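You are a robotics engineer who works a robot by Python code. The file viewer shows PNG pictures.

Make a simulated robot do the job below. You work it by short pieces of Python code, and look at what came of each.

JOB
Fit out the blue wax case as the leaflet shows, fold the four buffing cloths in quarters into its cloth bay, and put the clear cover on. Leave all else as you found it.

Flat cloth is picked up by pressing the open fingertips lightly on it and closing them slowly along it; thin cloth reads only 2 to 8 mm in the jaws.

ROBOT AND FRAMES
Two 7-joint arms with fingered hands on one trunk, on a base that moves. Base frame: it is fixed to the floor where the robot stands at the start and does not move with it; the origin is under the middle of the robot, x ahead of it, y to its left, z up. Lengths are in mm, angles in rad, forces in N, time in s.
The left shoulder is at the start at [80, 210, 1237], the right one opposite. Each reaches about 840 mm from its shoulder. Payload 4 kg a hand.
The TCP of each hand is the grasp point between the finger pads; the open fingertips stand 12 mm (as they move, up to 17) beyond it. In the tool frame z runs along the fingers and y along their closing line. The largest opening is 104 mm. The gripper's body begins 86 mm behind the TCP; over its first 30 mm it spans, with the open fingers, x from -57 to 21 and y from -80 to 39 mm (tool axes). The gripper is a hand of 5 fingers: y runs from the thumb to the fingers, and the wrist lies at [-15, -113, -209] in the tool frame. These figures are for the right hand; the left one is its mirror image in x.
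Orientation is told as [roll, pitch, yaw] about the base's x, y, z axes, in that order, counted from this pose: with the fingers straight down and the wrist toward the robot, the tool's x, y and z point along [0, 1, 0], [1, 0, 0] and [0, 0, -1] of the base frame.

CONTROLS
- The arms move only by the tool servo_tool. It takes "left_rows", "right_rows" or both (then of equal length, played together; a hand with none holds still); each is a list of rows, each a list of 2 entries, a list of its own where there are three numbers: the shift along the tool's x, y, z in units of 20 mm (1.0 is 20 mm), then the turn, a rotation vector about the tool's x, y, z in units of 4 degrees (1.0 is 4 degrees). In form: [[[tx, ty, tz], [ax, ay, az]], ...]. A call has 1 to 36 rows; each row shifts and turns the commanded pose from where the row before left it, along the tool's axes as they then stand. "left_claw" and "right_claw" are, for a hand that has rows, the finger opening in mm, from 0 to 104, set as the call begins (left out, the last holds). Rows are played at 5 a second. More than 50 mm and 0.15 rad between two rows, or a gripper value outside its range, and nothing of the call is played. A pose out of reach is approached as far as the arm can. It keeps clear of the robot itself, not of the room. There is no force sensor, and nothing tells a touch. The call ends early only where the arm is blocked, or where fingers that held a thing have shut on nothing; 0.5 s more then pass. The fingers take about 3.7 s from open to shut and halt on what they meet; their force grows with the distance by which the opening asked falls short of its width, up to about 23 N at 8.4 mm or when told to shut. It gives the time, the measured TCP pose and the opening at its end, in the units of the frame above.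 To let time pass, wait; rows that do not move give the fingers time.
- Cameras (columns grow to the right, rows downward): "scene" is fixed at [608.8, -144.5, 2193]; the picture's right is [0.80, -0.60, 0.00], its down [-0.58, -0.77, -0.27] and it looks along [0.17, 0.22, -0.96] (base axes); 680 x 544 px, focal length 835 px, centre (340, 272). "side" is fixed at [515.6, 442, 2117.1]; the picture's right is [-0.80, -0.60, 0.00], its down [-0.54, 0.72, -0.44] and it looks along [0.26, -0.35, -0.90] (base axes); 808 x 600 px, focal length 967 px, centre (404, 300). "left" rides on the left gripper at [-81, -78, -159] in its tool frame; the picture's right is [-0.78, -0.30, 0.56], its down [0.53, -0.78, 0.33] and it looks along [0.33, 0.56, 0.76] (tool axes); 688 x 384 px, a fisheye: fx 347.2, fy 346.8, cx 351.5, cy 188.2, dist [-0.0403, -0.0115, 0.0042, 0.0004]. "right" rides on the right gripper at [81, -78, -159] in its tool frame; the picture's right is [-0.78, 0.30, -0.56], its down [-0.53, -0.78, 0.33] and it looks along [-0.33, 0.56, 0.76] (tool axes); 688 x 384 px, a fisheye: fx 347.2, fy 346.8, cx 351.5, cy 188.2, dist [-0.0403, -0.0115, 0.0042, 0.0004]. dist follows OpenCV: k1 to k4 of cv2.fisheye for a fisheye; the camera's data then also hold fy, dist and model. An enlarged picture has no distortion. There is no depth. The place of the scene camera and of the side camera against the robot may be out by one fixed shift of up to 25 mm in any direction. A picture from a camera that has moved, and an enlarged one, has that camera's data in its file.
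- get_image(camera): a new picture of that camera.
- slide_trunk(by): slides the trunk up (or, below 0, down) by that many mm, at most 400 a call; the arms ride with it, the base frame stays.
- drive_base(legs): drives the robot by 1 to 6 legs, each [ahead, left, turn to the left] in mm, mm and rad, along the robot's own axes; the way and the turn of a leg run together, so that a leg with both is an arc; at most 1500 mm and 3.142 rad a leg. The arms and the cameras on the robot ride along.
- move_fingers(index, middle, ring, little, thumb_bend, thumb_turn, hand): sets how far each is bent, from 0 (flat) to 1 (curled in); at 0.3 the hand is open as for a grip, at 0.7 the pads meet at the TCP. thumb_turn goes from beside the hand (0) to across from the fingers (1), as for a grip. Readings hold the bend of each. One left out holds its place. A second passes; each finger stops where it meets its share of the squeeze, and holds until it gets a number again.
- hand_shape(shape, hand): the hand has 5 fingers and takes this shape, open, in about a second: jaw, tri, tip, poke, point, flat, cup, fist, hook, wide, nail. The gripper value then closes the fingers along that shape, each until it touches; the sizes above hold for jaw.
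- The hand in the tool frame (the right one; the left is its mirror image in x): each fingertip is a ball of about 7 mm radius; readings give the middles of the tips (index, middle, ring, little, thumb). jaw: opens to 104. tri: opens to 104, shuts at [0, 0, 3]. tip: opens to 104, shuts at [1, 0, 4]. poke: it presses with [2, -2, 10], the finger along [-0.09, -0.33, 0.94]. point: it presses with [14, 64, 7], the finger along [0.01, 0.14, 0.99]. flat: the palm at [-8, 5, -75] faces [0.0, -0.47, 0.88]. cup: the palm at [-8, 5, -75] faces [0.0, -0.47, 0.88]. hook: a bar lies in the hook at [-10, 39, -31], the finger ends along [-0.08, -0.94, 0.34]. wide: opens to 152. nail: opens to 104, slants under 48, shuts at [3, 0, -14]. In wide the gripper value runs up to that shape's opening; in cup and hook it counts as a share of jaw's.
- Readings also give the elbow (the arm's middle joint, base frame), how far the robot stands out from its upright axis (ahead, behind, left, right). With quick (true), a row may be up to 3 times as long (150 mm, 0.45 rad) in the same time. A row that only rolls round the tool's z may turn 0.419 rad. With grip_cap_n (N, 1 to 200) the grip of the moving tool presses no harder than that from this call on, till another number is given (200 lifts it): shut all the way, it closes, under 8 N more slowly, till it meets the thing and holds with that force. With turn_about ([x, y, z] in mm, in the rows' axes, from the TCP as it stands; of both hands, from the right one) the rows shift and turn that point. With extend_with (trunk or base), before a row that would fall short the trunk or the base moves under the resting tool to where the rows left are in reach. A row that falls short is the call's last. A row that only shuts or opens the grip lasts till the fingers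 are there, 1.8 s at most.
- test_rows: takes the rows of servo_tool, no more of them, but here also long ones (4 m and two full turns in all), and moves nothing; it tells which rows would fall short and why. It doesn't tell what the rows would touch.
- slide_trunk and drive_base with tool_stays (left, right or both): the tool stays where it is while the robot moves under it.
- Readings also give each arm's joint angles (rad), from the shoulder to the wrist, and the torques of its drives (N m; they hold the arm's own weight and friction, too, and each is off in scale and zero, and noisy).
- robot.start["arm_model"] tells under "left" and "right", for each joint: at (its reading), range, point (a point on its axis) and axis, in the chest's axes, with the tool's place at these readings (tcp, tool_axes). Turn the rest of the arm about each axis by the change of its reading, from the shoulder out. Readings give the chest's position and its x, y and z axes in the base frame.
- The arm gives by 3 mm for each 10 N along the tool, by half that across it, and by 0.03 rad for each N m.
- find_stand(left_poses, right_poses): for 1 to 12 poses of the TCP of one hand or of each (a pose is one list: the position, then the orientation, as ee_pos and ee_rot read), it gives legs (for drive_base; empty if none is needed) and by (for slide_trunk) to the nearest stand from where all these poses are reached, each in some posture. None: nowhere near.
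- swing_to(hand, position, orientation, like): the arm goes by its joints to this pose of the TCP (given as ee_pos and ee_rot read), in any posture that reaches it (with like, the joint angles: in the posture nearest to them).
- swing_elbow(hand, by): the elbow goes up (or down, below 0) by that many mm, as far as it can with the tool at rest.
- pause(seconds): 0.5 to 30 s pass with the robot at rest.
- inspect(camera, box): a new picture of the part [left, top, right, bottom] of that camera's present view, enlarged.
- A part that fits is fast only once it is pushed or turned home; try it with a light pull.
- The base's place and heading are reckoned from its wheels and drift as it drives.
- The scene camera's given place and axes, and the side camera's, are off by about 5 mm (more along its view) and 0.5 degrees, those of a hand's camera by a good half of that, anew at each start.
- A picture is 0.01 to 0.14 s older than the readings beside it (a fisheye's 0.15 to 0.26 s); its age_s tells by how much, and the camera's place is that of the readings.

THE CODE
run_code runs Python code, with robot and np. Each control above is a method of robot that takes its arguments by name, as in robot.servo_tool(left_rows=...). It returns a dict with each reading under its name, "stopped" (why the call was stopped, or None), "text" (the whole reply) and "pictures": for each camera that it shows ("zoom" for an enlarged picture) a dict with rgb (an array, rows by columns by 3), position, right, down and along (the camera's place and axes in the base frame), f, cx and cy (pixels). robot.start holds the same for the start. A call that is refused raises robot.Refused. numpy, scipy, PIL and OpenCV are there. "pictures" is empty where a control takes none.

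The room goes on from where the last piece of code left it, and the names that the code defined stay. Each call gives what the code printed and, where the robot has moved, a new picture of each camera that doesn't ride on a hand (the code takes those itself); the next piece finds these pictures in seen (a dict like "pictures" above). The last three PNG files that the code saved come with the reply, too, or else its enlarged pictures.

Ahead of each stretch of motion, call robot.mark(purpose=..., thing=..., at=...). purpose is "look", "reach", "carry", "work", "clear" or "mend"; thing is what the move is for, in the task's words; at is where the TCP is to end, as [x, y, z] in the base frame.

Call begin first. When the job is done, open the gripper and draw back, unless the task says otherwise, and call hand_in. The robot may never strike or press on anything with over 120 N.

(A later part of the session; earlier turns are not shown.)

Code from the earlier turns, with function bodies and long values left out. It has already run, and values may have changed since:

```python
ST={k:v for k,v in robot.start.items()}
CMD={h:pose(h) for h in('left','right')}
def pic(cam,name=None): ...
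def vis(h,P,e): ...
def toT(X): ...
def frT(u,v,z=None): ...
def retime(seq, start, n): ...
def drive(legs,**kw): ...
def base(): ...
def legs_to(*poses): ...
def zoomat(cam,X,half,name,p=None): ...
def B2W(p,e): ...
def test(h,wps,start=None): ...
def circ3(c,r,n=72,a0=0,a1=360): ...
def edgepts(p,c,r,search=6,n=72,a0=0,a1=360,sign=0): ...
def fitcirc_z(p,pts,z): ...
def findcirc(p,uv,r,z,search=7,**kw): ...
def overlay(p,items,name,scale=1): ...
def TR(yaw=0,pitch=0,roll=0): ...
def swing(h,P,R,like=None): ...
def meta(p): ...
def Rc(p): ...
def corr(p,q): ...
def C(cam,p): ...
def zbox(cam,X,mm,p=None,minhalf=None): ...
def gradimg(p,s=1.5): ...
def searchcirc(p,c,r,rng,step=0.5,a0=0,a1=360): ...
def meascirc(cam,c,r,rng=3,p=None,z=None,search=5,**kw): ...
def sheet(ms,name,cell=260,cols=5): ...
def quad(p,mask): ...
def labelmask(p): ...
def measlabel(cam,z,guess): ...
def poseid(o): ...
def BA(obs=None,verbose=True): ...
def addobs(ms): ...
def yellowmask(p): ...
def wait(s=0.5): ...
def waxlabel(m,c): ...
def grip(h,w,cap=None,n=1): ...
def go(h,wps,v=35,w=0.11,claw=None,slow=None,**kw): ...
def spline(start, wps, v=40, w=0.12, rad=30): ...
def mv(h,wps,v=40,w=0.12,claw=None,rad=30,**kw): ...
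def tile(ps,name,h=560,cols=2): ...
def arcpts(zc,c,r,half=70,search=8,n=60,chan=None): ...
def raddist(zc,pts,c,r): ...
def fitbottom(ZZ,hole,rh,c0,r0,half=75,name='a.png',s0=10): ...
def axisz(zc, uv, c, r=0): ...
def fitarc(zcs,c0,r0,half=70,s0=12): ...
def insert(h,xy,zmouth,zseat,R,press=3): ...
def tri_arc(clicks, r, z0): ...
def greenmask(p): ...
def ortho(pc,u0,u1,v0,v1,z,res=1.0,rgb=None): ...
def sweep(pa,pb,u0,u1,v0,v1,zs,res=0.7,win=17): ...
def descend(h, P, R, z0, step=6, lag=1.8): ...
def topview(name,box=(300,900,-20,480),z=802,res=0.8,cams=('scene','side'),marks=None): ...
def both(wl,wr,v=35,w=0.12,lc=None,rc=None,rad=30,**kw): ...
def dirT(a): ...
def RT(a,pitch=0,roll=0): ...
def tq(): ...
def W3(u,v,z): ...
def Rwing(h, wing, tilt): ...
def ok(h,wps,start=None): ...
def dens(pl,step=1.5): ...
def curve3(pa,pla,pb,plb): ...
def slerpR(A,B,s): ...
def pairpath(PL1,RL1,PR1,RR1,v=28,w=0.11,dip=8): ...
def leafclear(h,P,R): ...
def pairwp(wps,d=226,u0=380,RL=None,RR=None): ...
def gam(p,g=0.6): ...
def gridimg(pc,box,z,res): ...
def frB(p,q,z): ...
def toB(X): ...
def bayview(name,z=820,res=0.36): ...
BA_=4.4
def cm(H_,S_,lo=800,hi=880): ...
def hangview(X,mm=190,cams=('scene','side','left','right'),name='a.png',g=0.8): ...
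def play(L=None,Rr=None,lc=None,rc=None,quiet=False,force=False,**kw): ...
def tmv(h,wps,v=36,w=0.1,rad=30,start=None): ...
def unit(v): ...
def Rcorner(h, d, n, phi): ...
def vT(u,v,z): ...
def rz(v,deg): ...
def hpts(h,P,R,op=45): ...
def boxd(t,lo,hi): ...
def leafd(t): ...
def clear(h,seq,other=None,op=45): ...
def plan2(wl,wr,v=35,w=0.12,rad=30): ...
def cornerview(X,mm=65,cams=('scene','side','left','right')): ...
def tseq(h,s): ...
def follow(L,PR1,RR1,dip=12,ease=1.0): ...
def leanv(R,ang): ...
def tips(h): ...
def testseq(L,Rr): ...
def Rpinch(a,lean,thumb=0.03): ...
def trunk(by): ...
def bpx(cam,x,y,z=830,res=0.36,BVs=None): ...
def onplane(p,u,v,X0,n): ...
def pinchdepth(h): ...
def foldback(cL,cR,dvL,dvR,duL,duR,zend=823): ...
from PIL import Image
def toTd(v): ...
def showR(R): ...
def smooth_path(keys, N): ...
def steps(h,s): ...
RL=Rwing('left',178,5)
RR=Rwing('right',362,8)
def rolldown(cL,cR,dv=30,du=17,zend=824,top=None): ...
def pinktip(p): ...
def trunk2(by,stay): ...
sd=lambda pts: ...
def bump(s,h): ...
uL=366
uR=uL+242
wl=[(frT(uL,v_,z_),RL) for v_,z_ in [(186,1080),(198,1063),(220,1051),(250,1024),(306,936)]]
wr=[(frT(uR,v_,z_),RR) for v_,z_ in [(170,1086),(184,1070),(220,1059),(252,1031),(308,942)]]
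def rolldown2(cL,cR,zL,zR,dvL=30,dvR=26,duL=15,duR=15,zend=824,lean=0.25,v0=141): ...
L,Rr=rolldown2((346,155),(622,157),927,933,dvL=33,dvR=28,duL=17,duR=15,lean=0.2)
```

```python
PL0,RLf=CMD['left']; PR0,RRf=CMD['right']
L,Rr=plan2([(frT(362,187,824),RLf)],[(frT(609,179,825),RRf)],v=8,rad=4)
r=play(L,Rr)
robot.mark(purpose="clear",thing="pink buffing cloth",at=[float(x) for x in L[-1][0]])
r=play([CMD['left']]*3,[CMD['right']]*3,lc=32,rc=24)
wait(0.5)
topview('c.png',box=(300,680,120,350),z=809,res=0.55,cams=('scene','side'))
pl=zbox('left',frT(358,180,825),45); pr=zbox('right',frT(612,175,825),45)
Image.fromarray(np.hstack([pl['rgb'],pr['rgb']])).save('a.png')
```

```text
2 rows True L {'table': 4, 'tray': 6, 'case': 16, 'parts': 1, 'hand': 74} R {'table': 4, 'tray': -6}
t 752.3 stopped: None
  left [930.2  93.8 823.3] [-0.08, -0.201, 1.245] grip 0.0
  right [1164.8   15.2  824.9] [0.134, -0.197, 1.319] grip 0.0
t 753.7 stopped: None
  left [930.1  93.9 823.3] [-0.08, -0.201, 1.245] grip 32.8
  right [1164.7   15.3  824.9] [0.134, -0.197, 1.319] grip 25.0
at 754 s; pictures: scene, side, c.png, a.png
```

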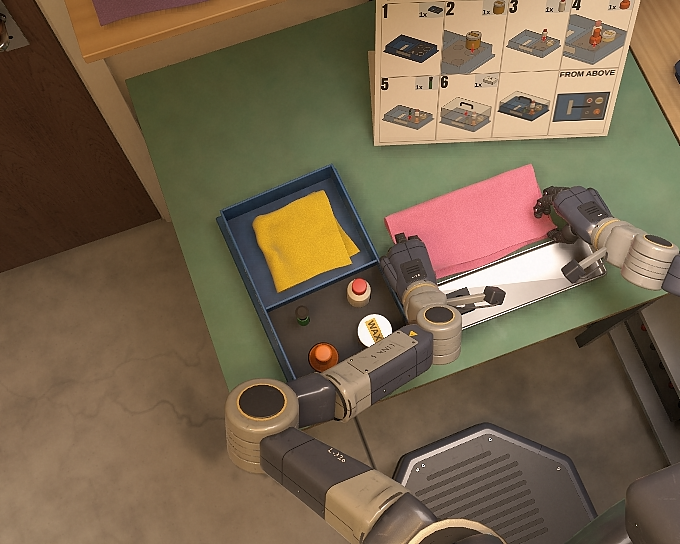

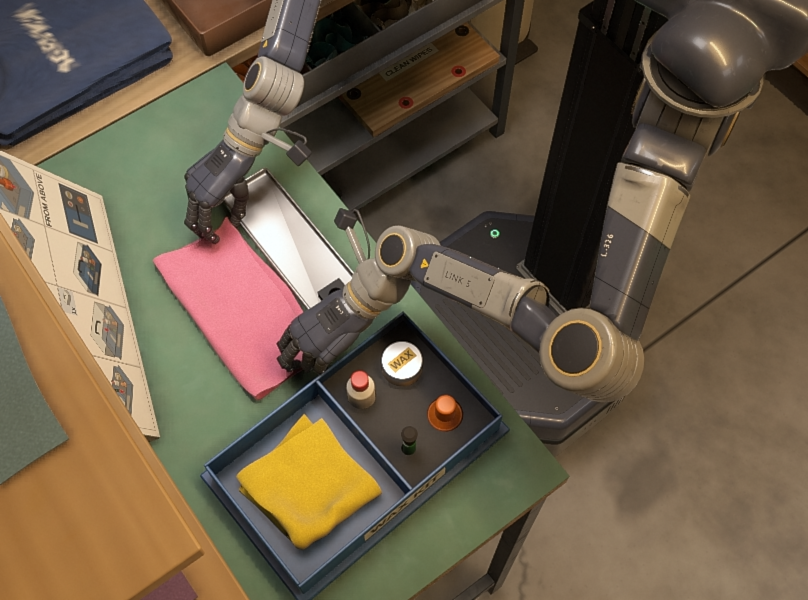

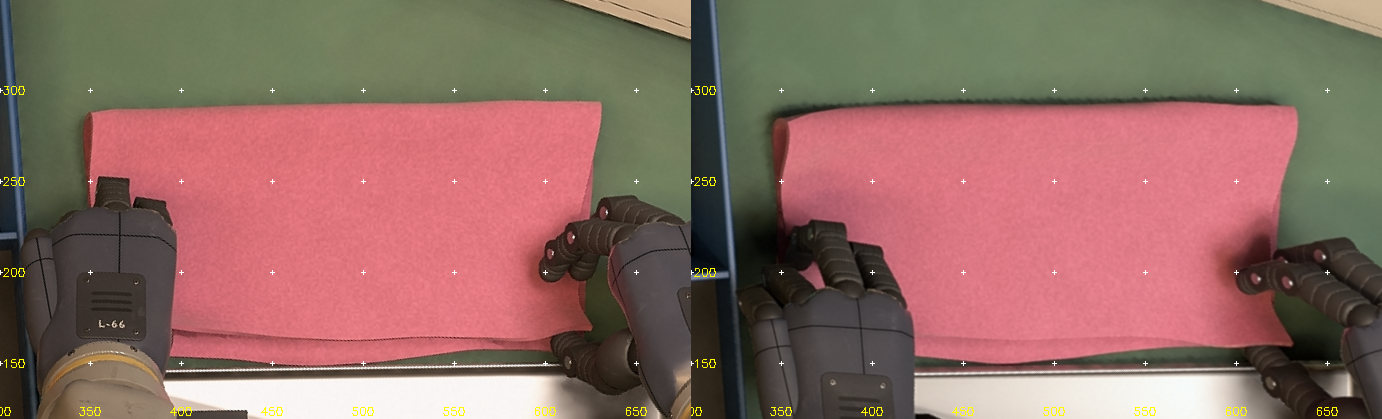

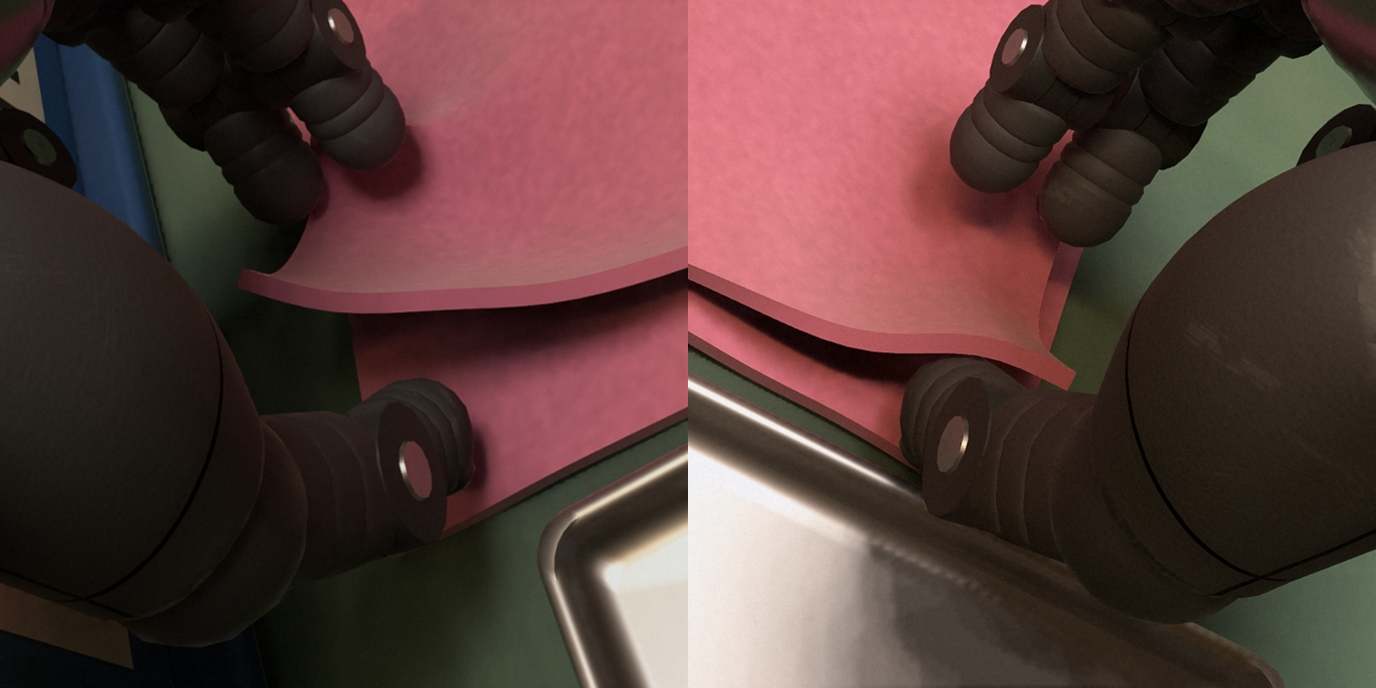

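```python
L,Rr=plan2([(frT(359,176,824),RLf),(frT(357,172,832),RLf),(frT(362,175,870),RLf)],[(frT(622,178,828),RRf),(frT(638,178,838),RRf),(frT(650,178,875),RRf)],v=9,rad=5)
robot.mark(purpose="clear",thing="pink buffing cloth",at=[float(x) for x in L[-1][0]])
r=play(L,Rr)
topview('c.png',box=(300,680,120,350),z=809,res=0.55,cams=('scene','side'))
topview('a.png',box=(300,680,120,350),z=809,res=0.55,cams=('left','right'))
```

```text
9 rows True L {'table': 4, 'tray': 5, 'case': 15, 'parts': 0, 'hand': 81} R {'table': 6, 'tray': -7}
t 756.3 stopped: None
  left [926.6  82.2 869.3] [-0.08, -0.201, 1.245] grip 32.8
  right [1204.7    3.2  875. ] [0.134, -0.197, 1.319] grip 25.0
at 756 s; pictures: scene, side, c.png, a.png
```

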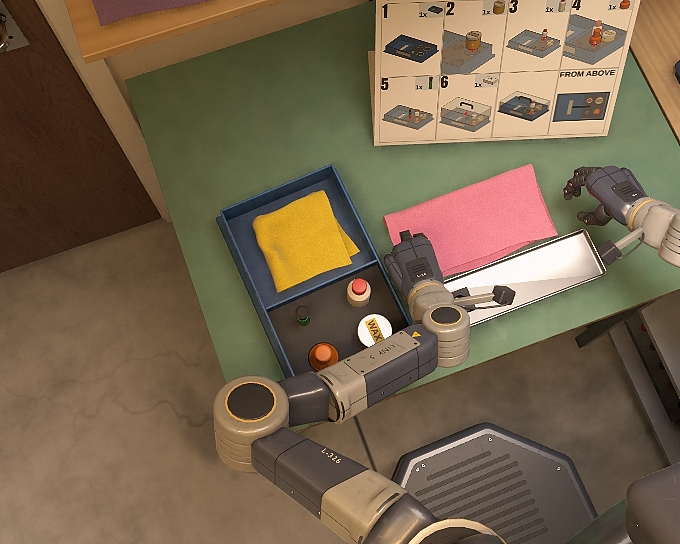

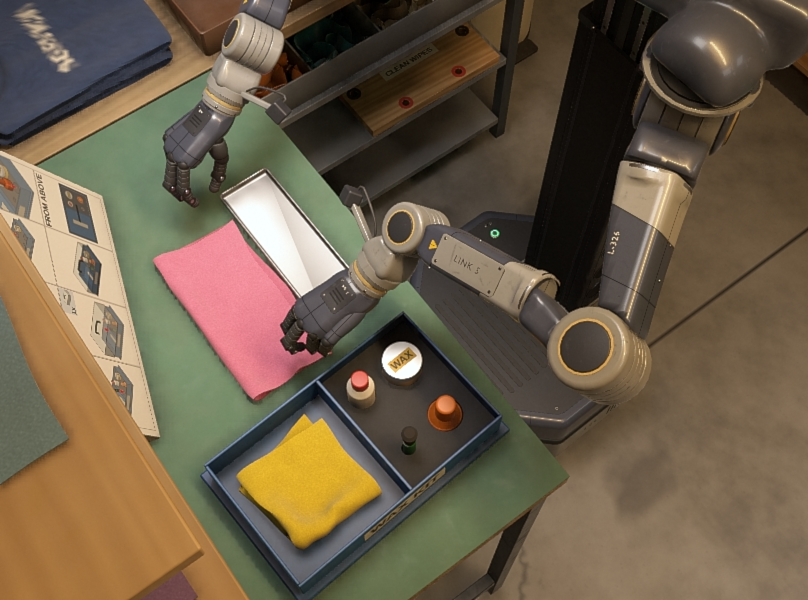

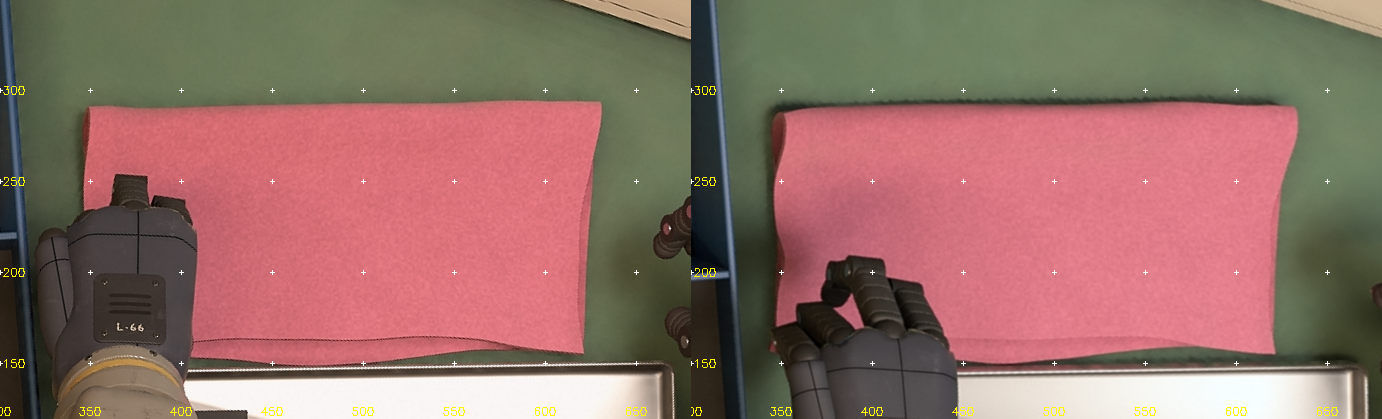

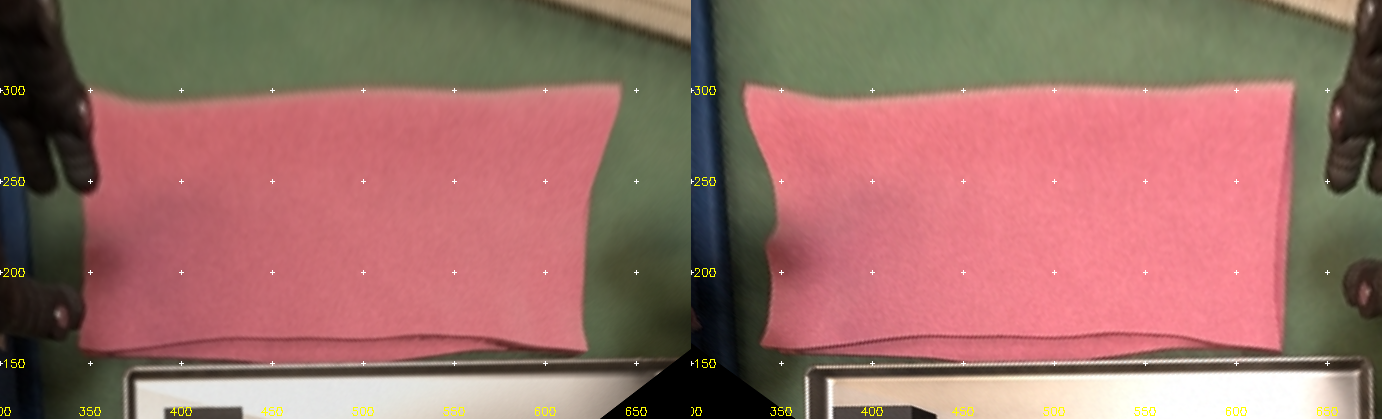

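```python
print(showR(TR(-1.1)))
Rp=Rpinch(0.0,0.5); PC=frT(499.5,224,813.4)
L,Rr=plan2([(frT(420,205,900),slerpR(RLf,Rp,0.45)),(frT(499.5,224,880),Rp),(frT(499.5,224,835),Rp)],[(frT(760,90,990),RT(55,-0.2)),(frT(900,-120,1030),RT(0,-0.1)),(frT(965,-275,1000),RT(-46))],v=34,w=0.12,rad=40)
print(tseq('left',spline((frT(499.5,224,835),Rp),[(PC,Rp)])) if False else '')
```

```text
[[-0.45, 0.89, 0.0], [0.89, 0.45, 0.0], [0.0, 0.0, -1.0]]
22 rows True L {'table': 20, 'tray': 29, 'case': 45, 'parts': 32, 'hand': 119} R {'table': 65, 'tray': 41}
at 756 s; pictures: scene, side
```

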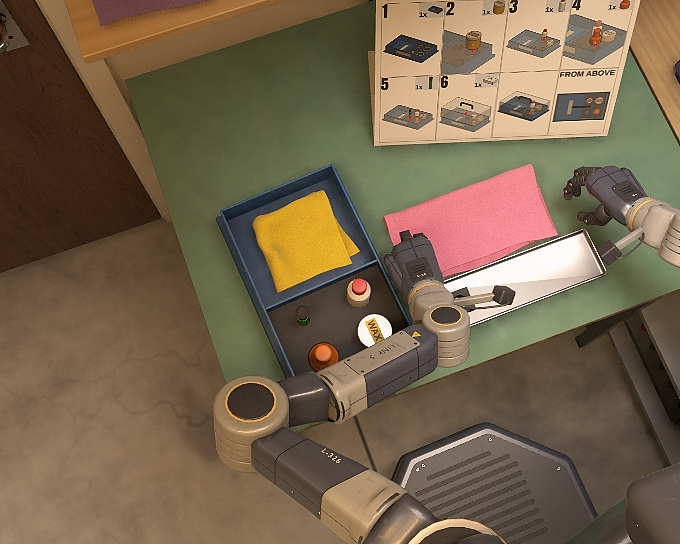

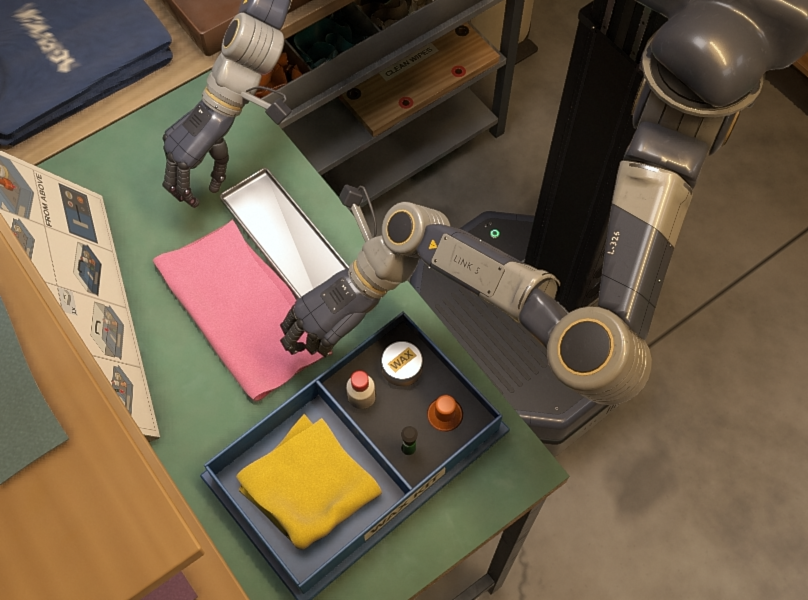

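```python
L,Rr=plan2([(frT(420,205,900),slerpR(RLf,Rp,0.45)),(frT(499.5,224,880),Rp),(frT(499.5,224,835),Rp)],[(frT(760,90,990),RT(62,-0.2)),(frT(910,-110,1025),RT(25,-0.1)),(frT(975,-285,1000),RT(-5))],v=34,w=0.12,rad=40)
if testseq(L,Rr):
    robot.mark(purpose="reach",thing="pink buffing cloth, middle of the strip; right hand toward the grey cloth",at=[float(x) for x in PC])
    r=play(L,Rr,lc=66,rc=36)
    print(toT(np.array(ST['right_elbow'])))
    G1=zbox('right',frT(1005,-357,820),110); G1b=pic('right')
    Image.fromarray(G1['rgb']).save('a.png'); Image.fromarray(G1b['rgb']).save('b.png')
    r=mv('left',[(frT(499.5,224,824),Rp),(PC,Rp)],v=9,rad=3)
    tips('left')
    r=grip('left',30,23,n=1)
    tips('left')
    topview('c.png',box=(300,680,120,350),z=809,res=0.55,cams=('scene','side'))
```

```text
20 rows True L {'table': 20, 'tray': 29, 'case': 45, 'parts': 33} R {'table': 66, 'tray': 42}
t 764.0 stopped: None
  left [1072.1   89.4  833.7] [0.007, -0.028, -0.291] grip 65.2
  right [1384.5 -533.1 1002.1] [-0.003, 0.004, -0.381] grip 35.8
[ 717.38 -225.39  956.  ]
t 765.2 stopped: None
  left [1072.8   90.4  815.3] [0.009, -0.026, -0.29] grip 65.3
left [497.77 224.02 815.3 ] cmd z 813.4 grip 65.3 [[537.7, 215.7, 812.7], [538.1, 232.4, 812.5], [456.1, 224.4, 811.2]]
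t 766.5 None grip 21.1 [[-8.5, 13.7, 2.5], [8.9, 12.1, 0.8], [24.8, -6.4, -60.3], [35.7, -6.9, -66.4], [-2.9, -8.8, -1.3]]
left [498.47 223.39 813.8 ] cmd z 813.4 grip 21.1 [[512.2, 214.9, 811.7], [510.6, 232.3, 813.4], [489.6, 220.5, 814.8]]
at 767 s; pictures: scene, side, a.png, b.png, c.png
```

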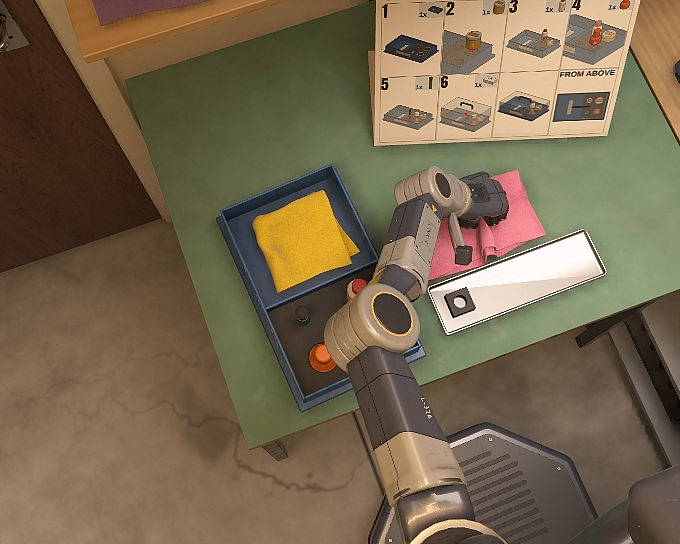

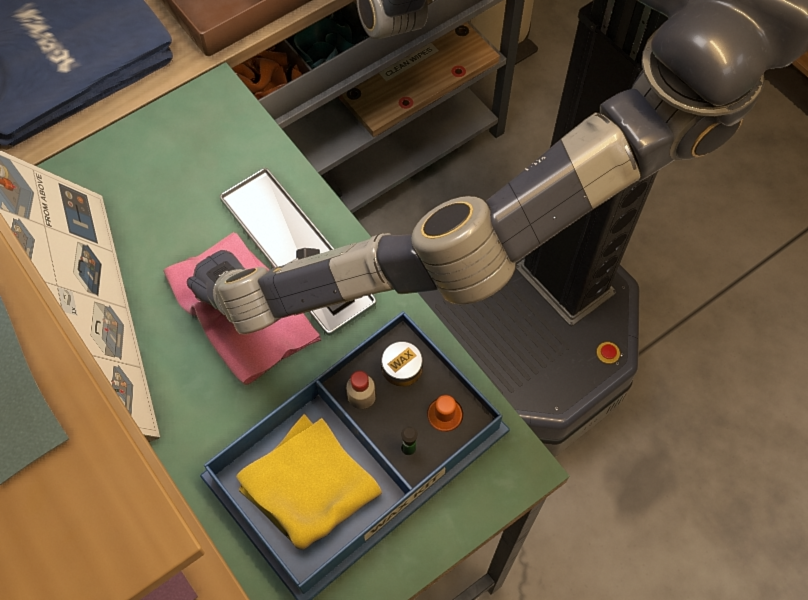

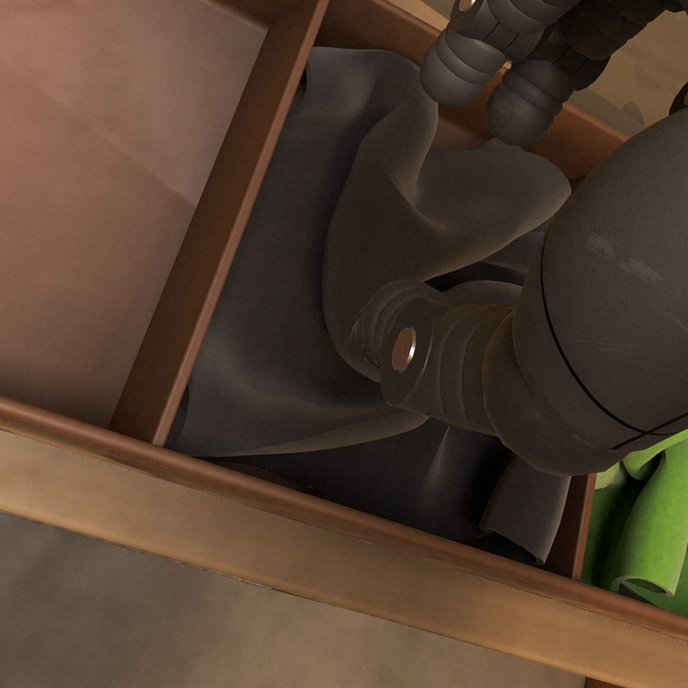

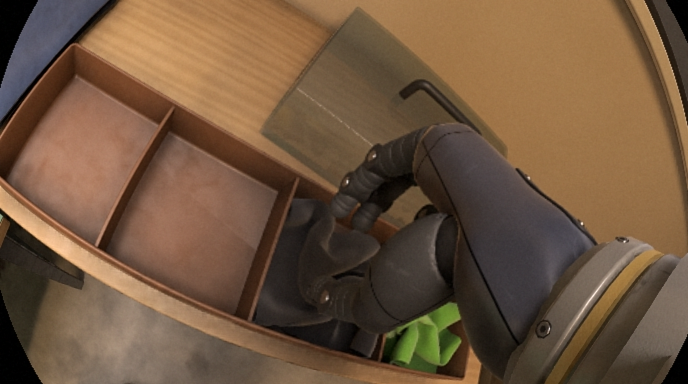

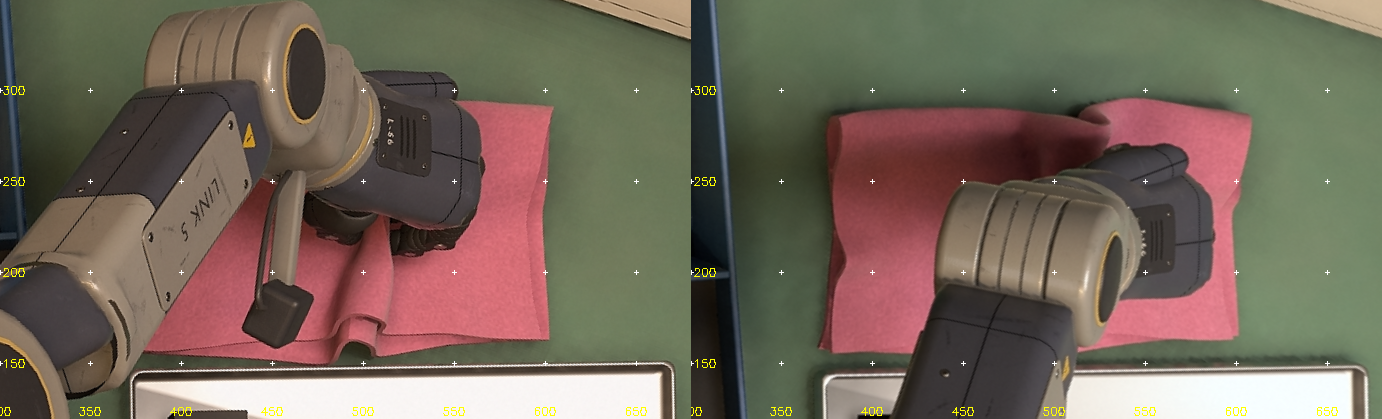

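```python
r=grip('left',0,18,n=1)
tips('left')
robot.mark(purpose="work",thing="pink buffing cloth, second fold",at=[float(x) for x in frT(490,235,985)])
r=mv('left',[(frT(499.5,225,850),Rp),(frT(490,238,985),Rp)],v=17,rad=10)
wait(0.7)
tips('left')
HV,ims=hangview(frT(490,238,910),120,cams=('scene','side','left'))
Image.fromarray(np.hstack([np.pad(ims[0],((0,56),(0,0),(0,0))),ims[1]])).save('a.png');Image.fromarray(ims[2]).save('b.png')
```

```text
t 768.1 None grip 8.5 [[-7.5, 9.7, 2.6], [7.8, 7.5, 3.1], [25.8, -4.8, -64.6], [37.7, -6.2, -68.4], [-1.9, -10.0, 1.6]]
left [498.43 223.9  815.1 ] cmd z 813.4 grip 8.5 [[508.2, 216.4, 812.7], [506.0, 231.7, 812.3], [488.5, 222.0, 813.2]]
t 771.1 stopped: None
  left [1067.3  106.3  984.3] [0.007, -0.031, -0.29] grip 0.0
left [487.86 237.66 984.1 ] cmd z 985.0 grip 0.0 [[493.5, 230.1, 979.8], [491.7, 248.5, 980.3], [476.7, 238.2, 979.9]]
at 772 s; pictures: scene, side, a.png, b.png
```

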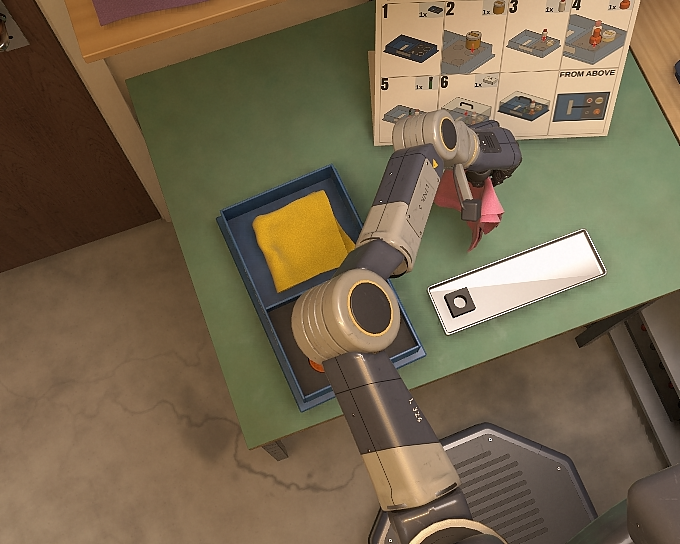

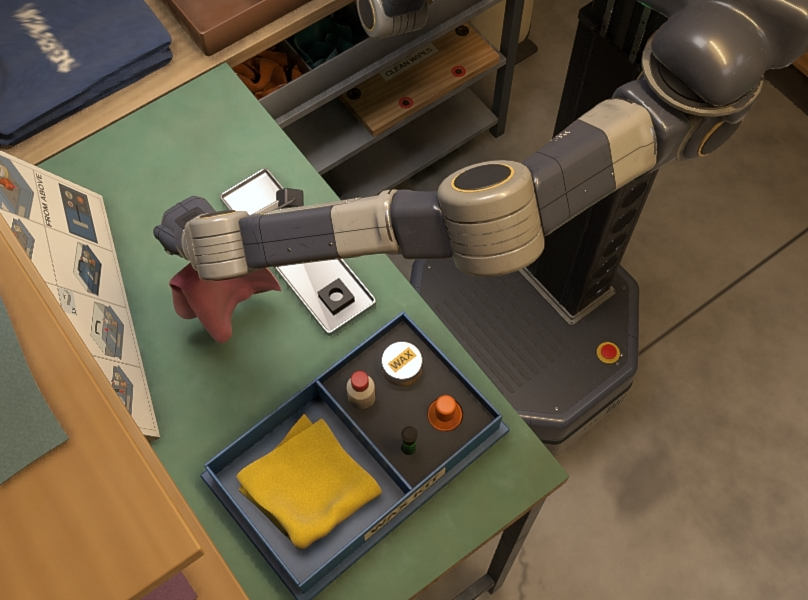

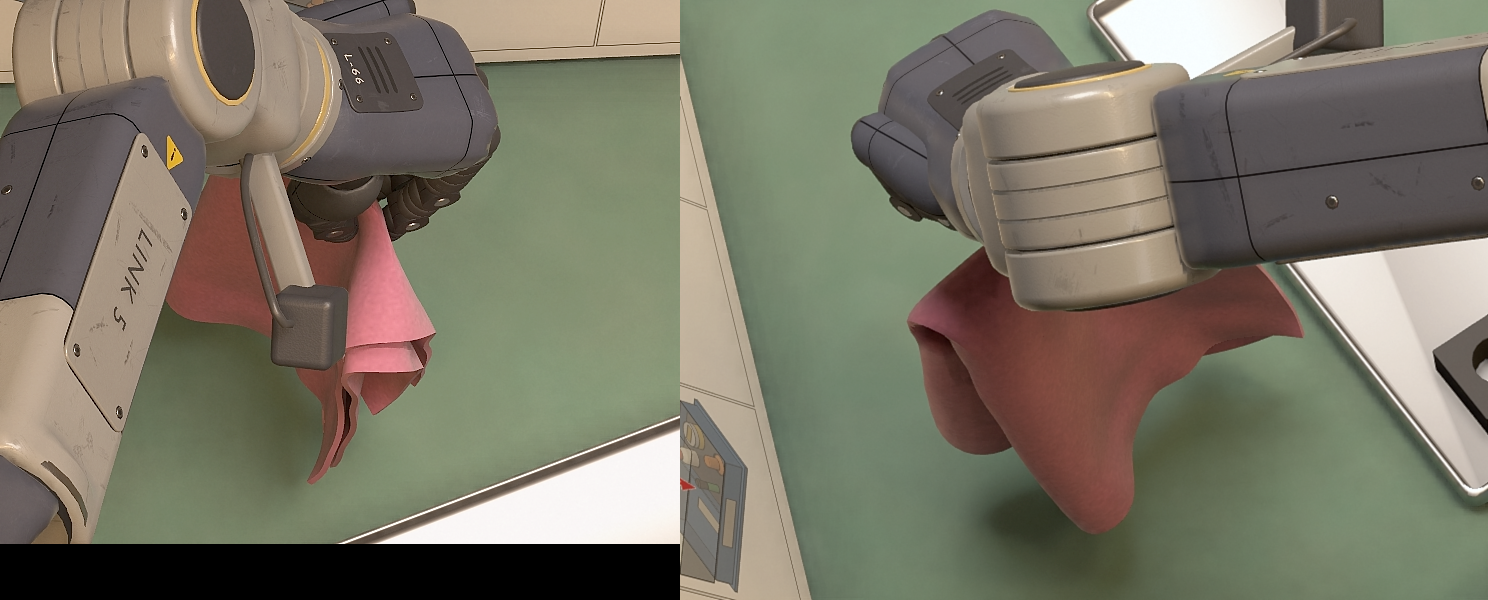

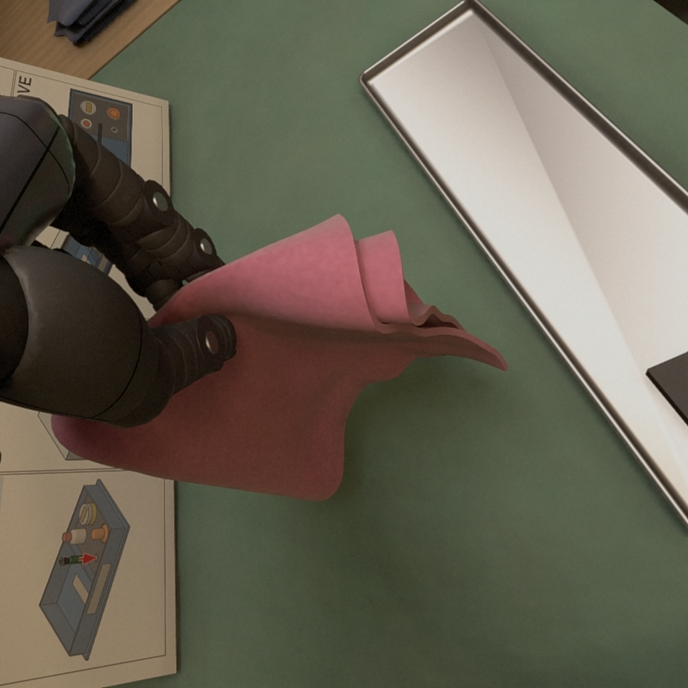

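```python
q0=-4
wps=[(frB(185,q0-2,955),RT(BA_,-0.05)),(frB(105,q0,940),RT(BA_,-0.15)),(frB(40,q0,908),RT(BA_,-0.2)),(frB(-22,q0,886),RT(BA_,-0.2)),(frB(-42,q0,867),RT(BA_,-0.17))]
s=spline(CMD['left'],wps,v=19,w=0.1,rad=20); print(len(s),tseq('left',s),clear('left',s))
robot.mark(purpose="carry",thing="pink buffing cloth, into the cloth bay",at=[float(x) for x in frB(-52,q0,852)])
r=play(L=s)
wait(0.5)
bayview('c.png',z=830)
CV=cornerview(frB(20,q0,840),110,cams=('scene','side','left','left'))
```

```text
21 ok {'table': 48, 'case': -8, 'parts': 81}
t 777.9 stopped: None
  left [756.5 246.  865.5] [0.002, -0.171, -0.209] grip 0.0
at 778 s; pictures: scene, side, c.png, a.png, b.png
```

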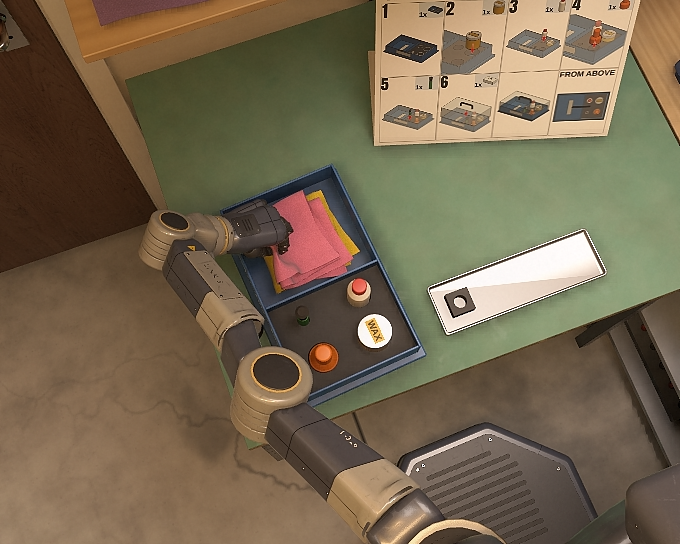

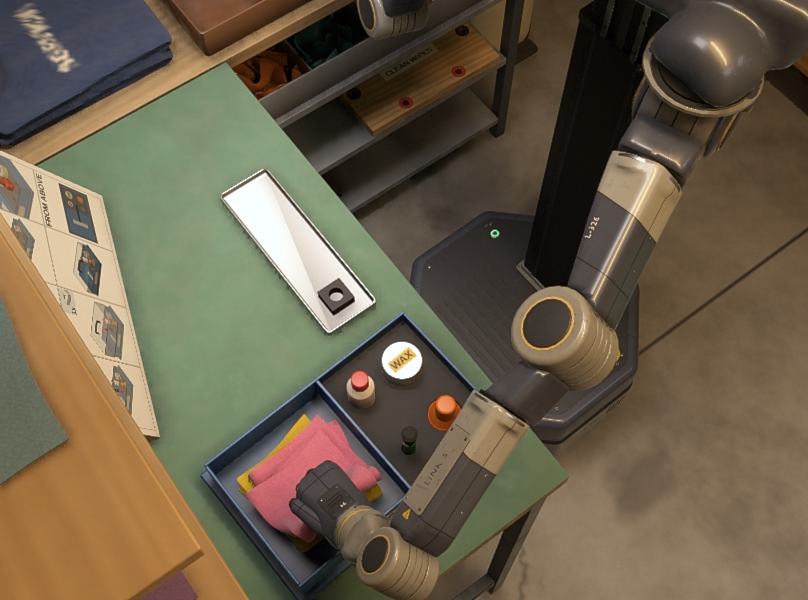

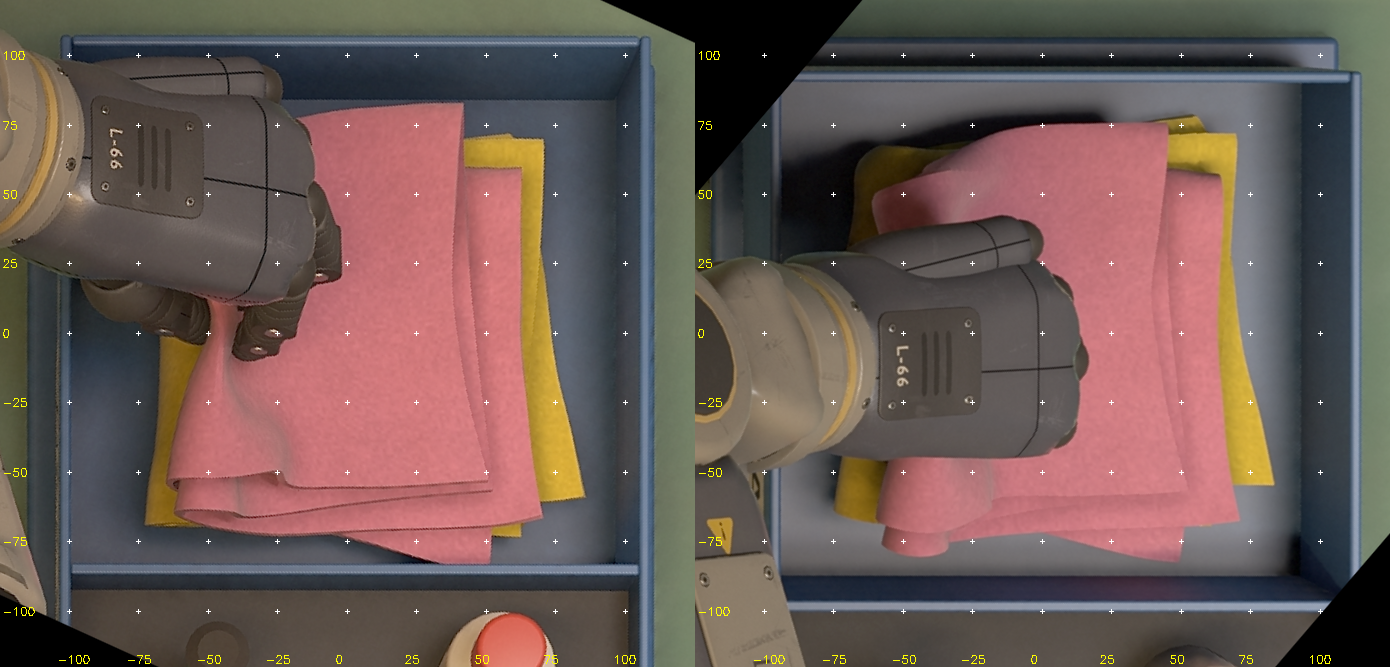

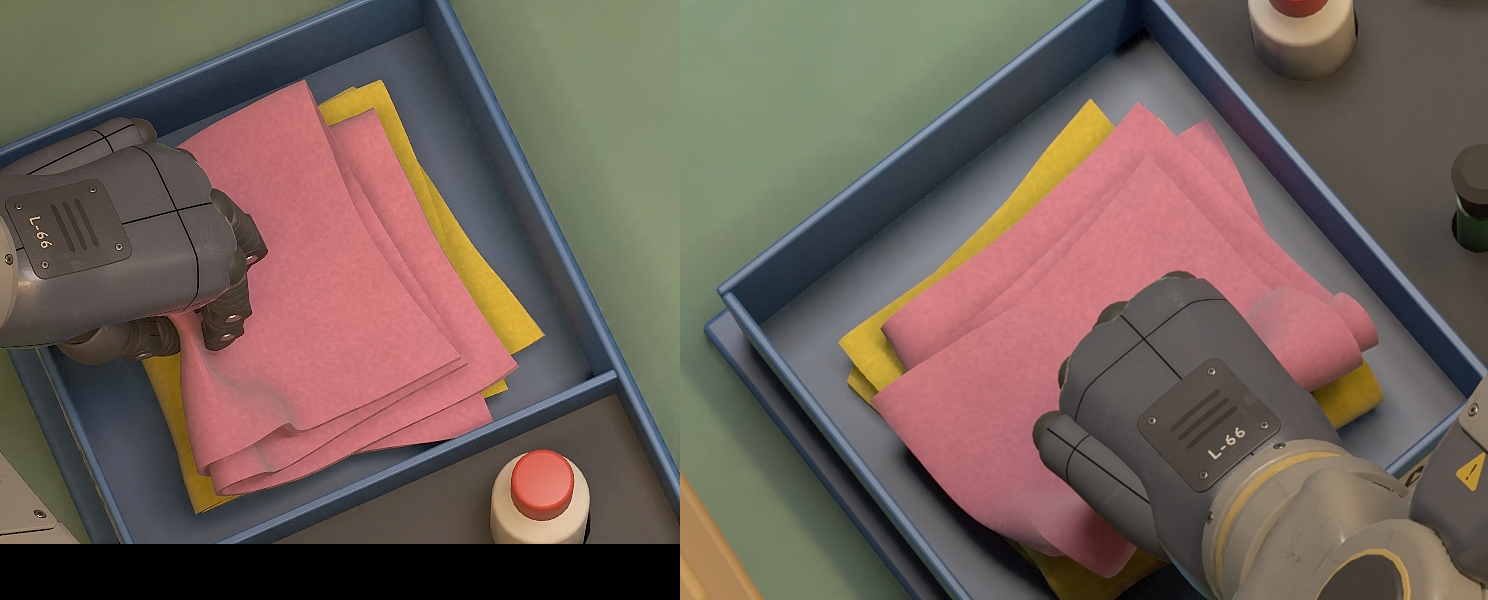

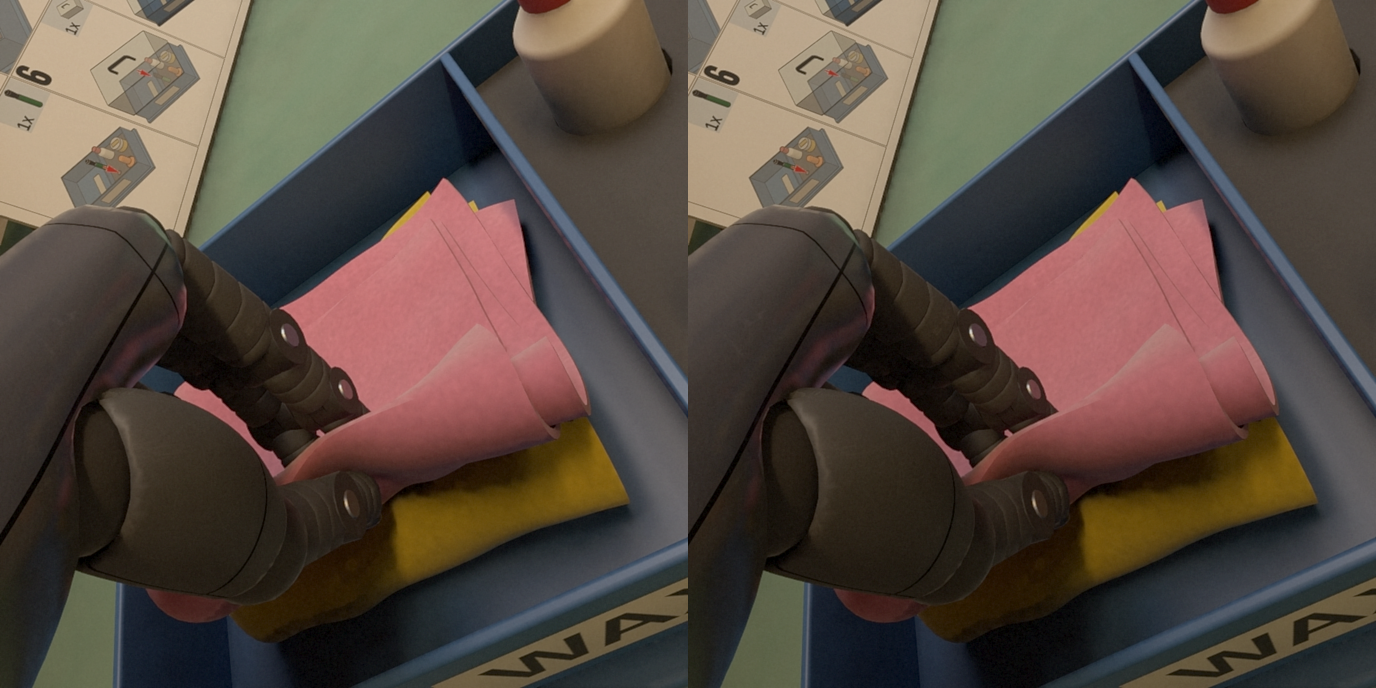

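```python
Rl=RT(BA_-3,-0.14)
r=mv('left',[(frB(-45,q0,859),RT(BA_-2,-0.16)),(frB(-47,q0,851),Rl)],v=8,rad=5)
robot.mark(purpose="clear",thing="pink buffing cloth",at=[float(x) for x in frB(-50,q0,890)])
r=grip('left',26,n=1)
wait(0.5)
tips('left')
pl=zbox('left',frB(-45,q0,845),60); Image.fromarray(pl['rgb']).save('a.png')
bayview('c.png',z=832)
```

```text
left hand would fall short: row 1, 2 (row 1: joint 4 at its end (1 is at the shoulder); short by 4.0 mm and 0.017 rad; the last pose is in reach with the trunk moved by -50.0 mm; with extend_with the robot looks for a place from which the rows are in reach)
left fingertips at the last pose, as now bent (base frame): [[758.0, 239.0, 845.0], [759.0, 256.0, 846.0], [745.0, 276.0, 913.0], [748.0, 288.
Traceback (most recent call last):
  File "code294", line 2, in <module>
    r=mv('left',[(frB(-45,q0,859),RT(BA_-2,-0.16)),(frB(-47,q0,851),Rl)],v=8,rad=5)
  File "code45", line 28, in mv
    return play(s if h=='left' else None,s if h=='right' else None,lc=claw if h=='left' else None,rc=claw if h=='right' else None,**kw)
  File "code126", line 4, in play
    if not force and not testseq(L,Rr): raise RuntimeError('rows fall short; nothing moved')
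                                        ^^^^^^^^^^^^^^^^^^^^^^^^^^^^^^^^^^^^^^^^^^^^^^^^^^^^
RuntimeError: rows fall short; nothing moved
at 778 s; pictures: scene, side
```

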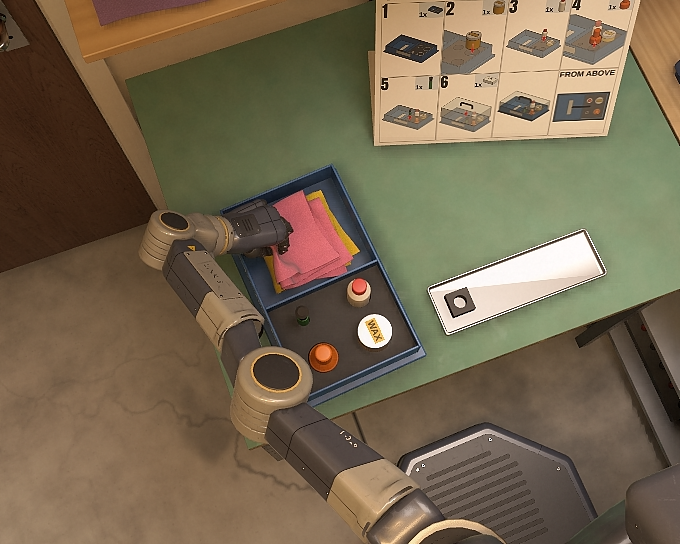

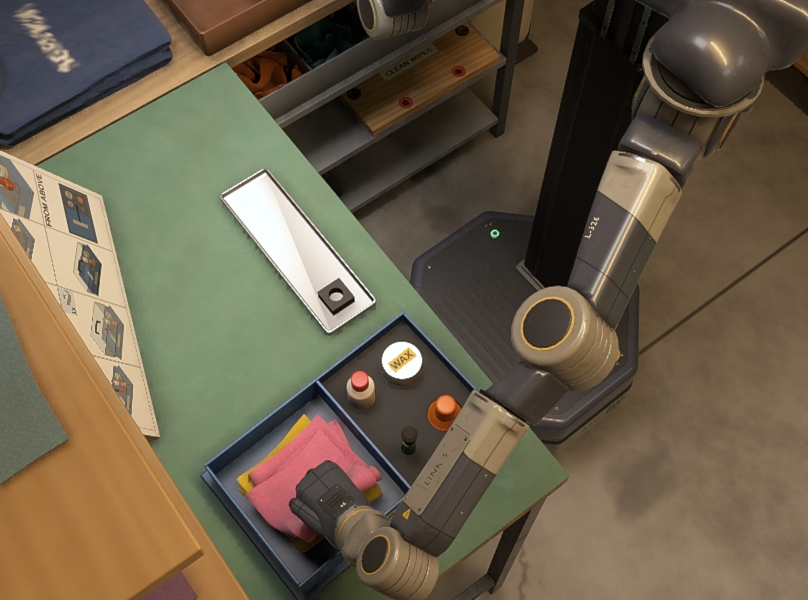

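```python
robot.mark(purpose="carry",thing="pink buffing cloth, into the cloth bay",at=[float(x) for x in frB(-42,q0,852)])
trunk(-15)
Rl=CMD['left'][1]
robot.mark(purpose="clear",thing="pink buffing cloth",at=[float(x) for x in frB(-42,q0,890)])
r=grip('left',28,n=1)
wait(0.5)
tips('left')
pl=zbox('left',frB(-45,q0,845),60); Image.fromarray(pl['rgb']).save('a.png')
bayview('c.png',z=832)
```

```text
trunk None [824.4, -409.8, 1220.4] [array([-3.5, -1.5, -0.6]), array([-1.8,  0.2,  2.4])]
t 781.3 None grip 30.1 [[-7.6, 21.0, 4.9], [7.7, 20.9, 4.1], [24.6, -7.2, -54.9], [35.8, -8.4, -61.8], [-0.5, -22.1, 3.1]]
left [151.4  282.38 851.  ] cmd z 852.0 grip 30.1 [[173.5, 276.5, 849.7], [172.0, 291.8, 850.5], [130.3, 280.2, 844.2]]
at 782 s; pictures: scene, side, a.png, c.png
```

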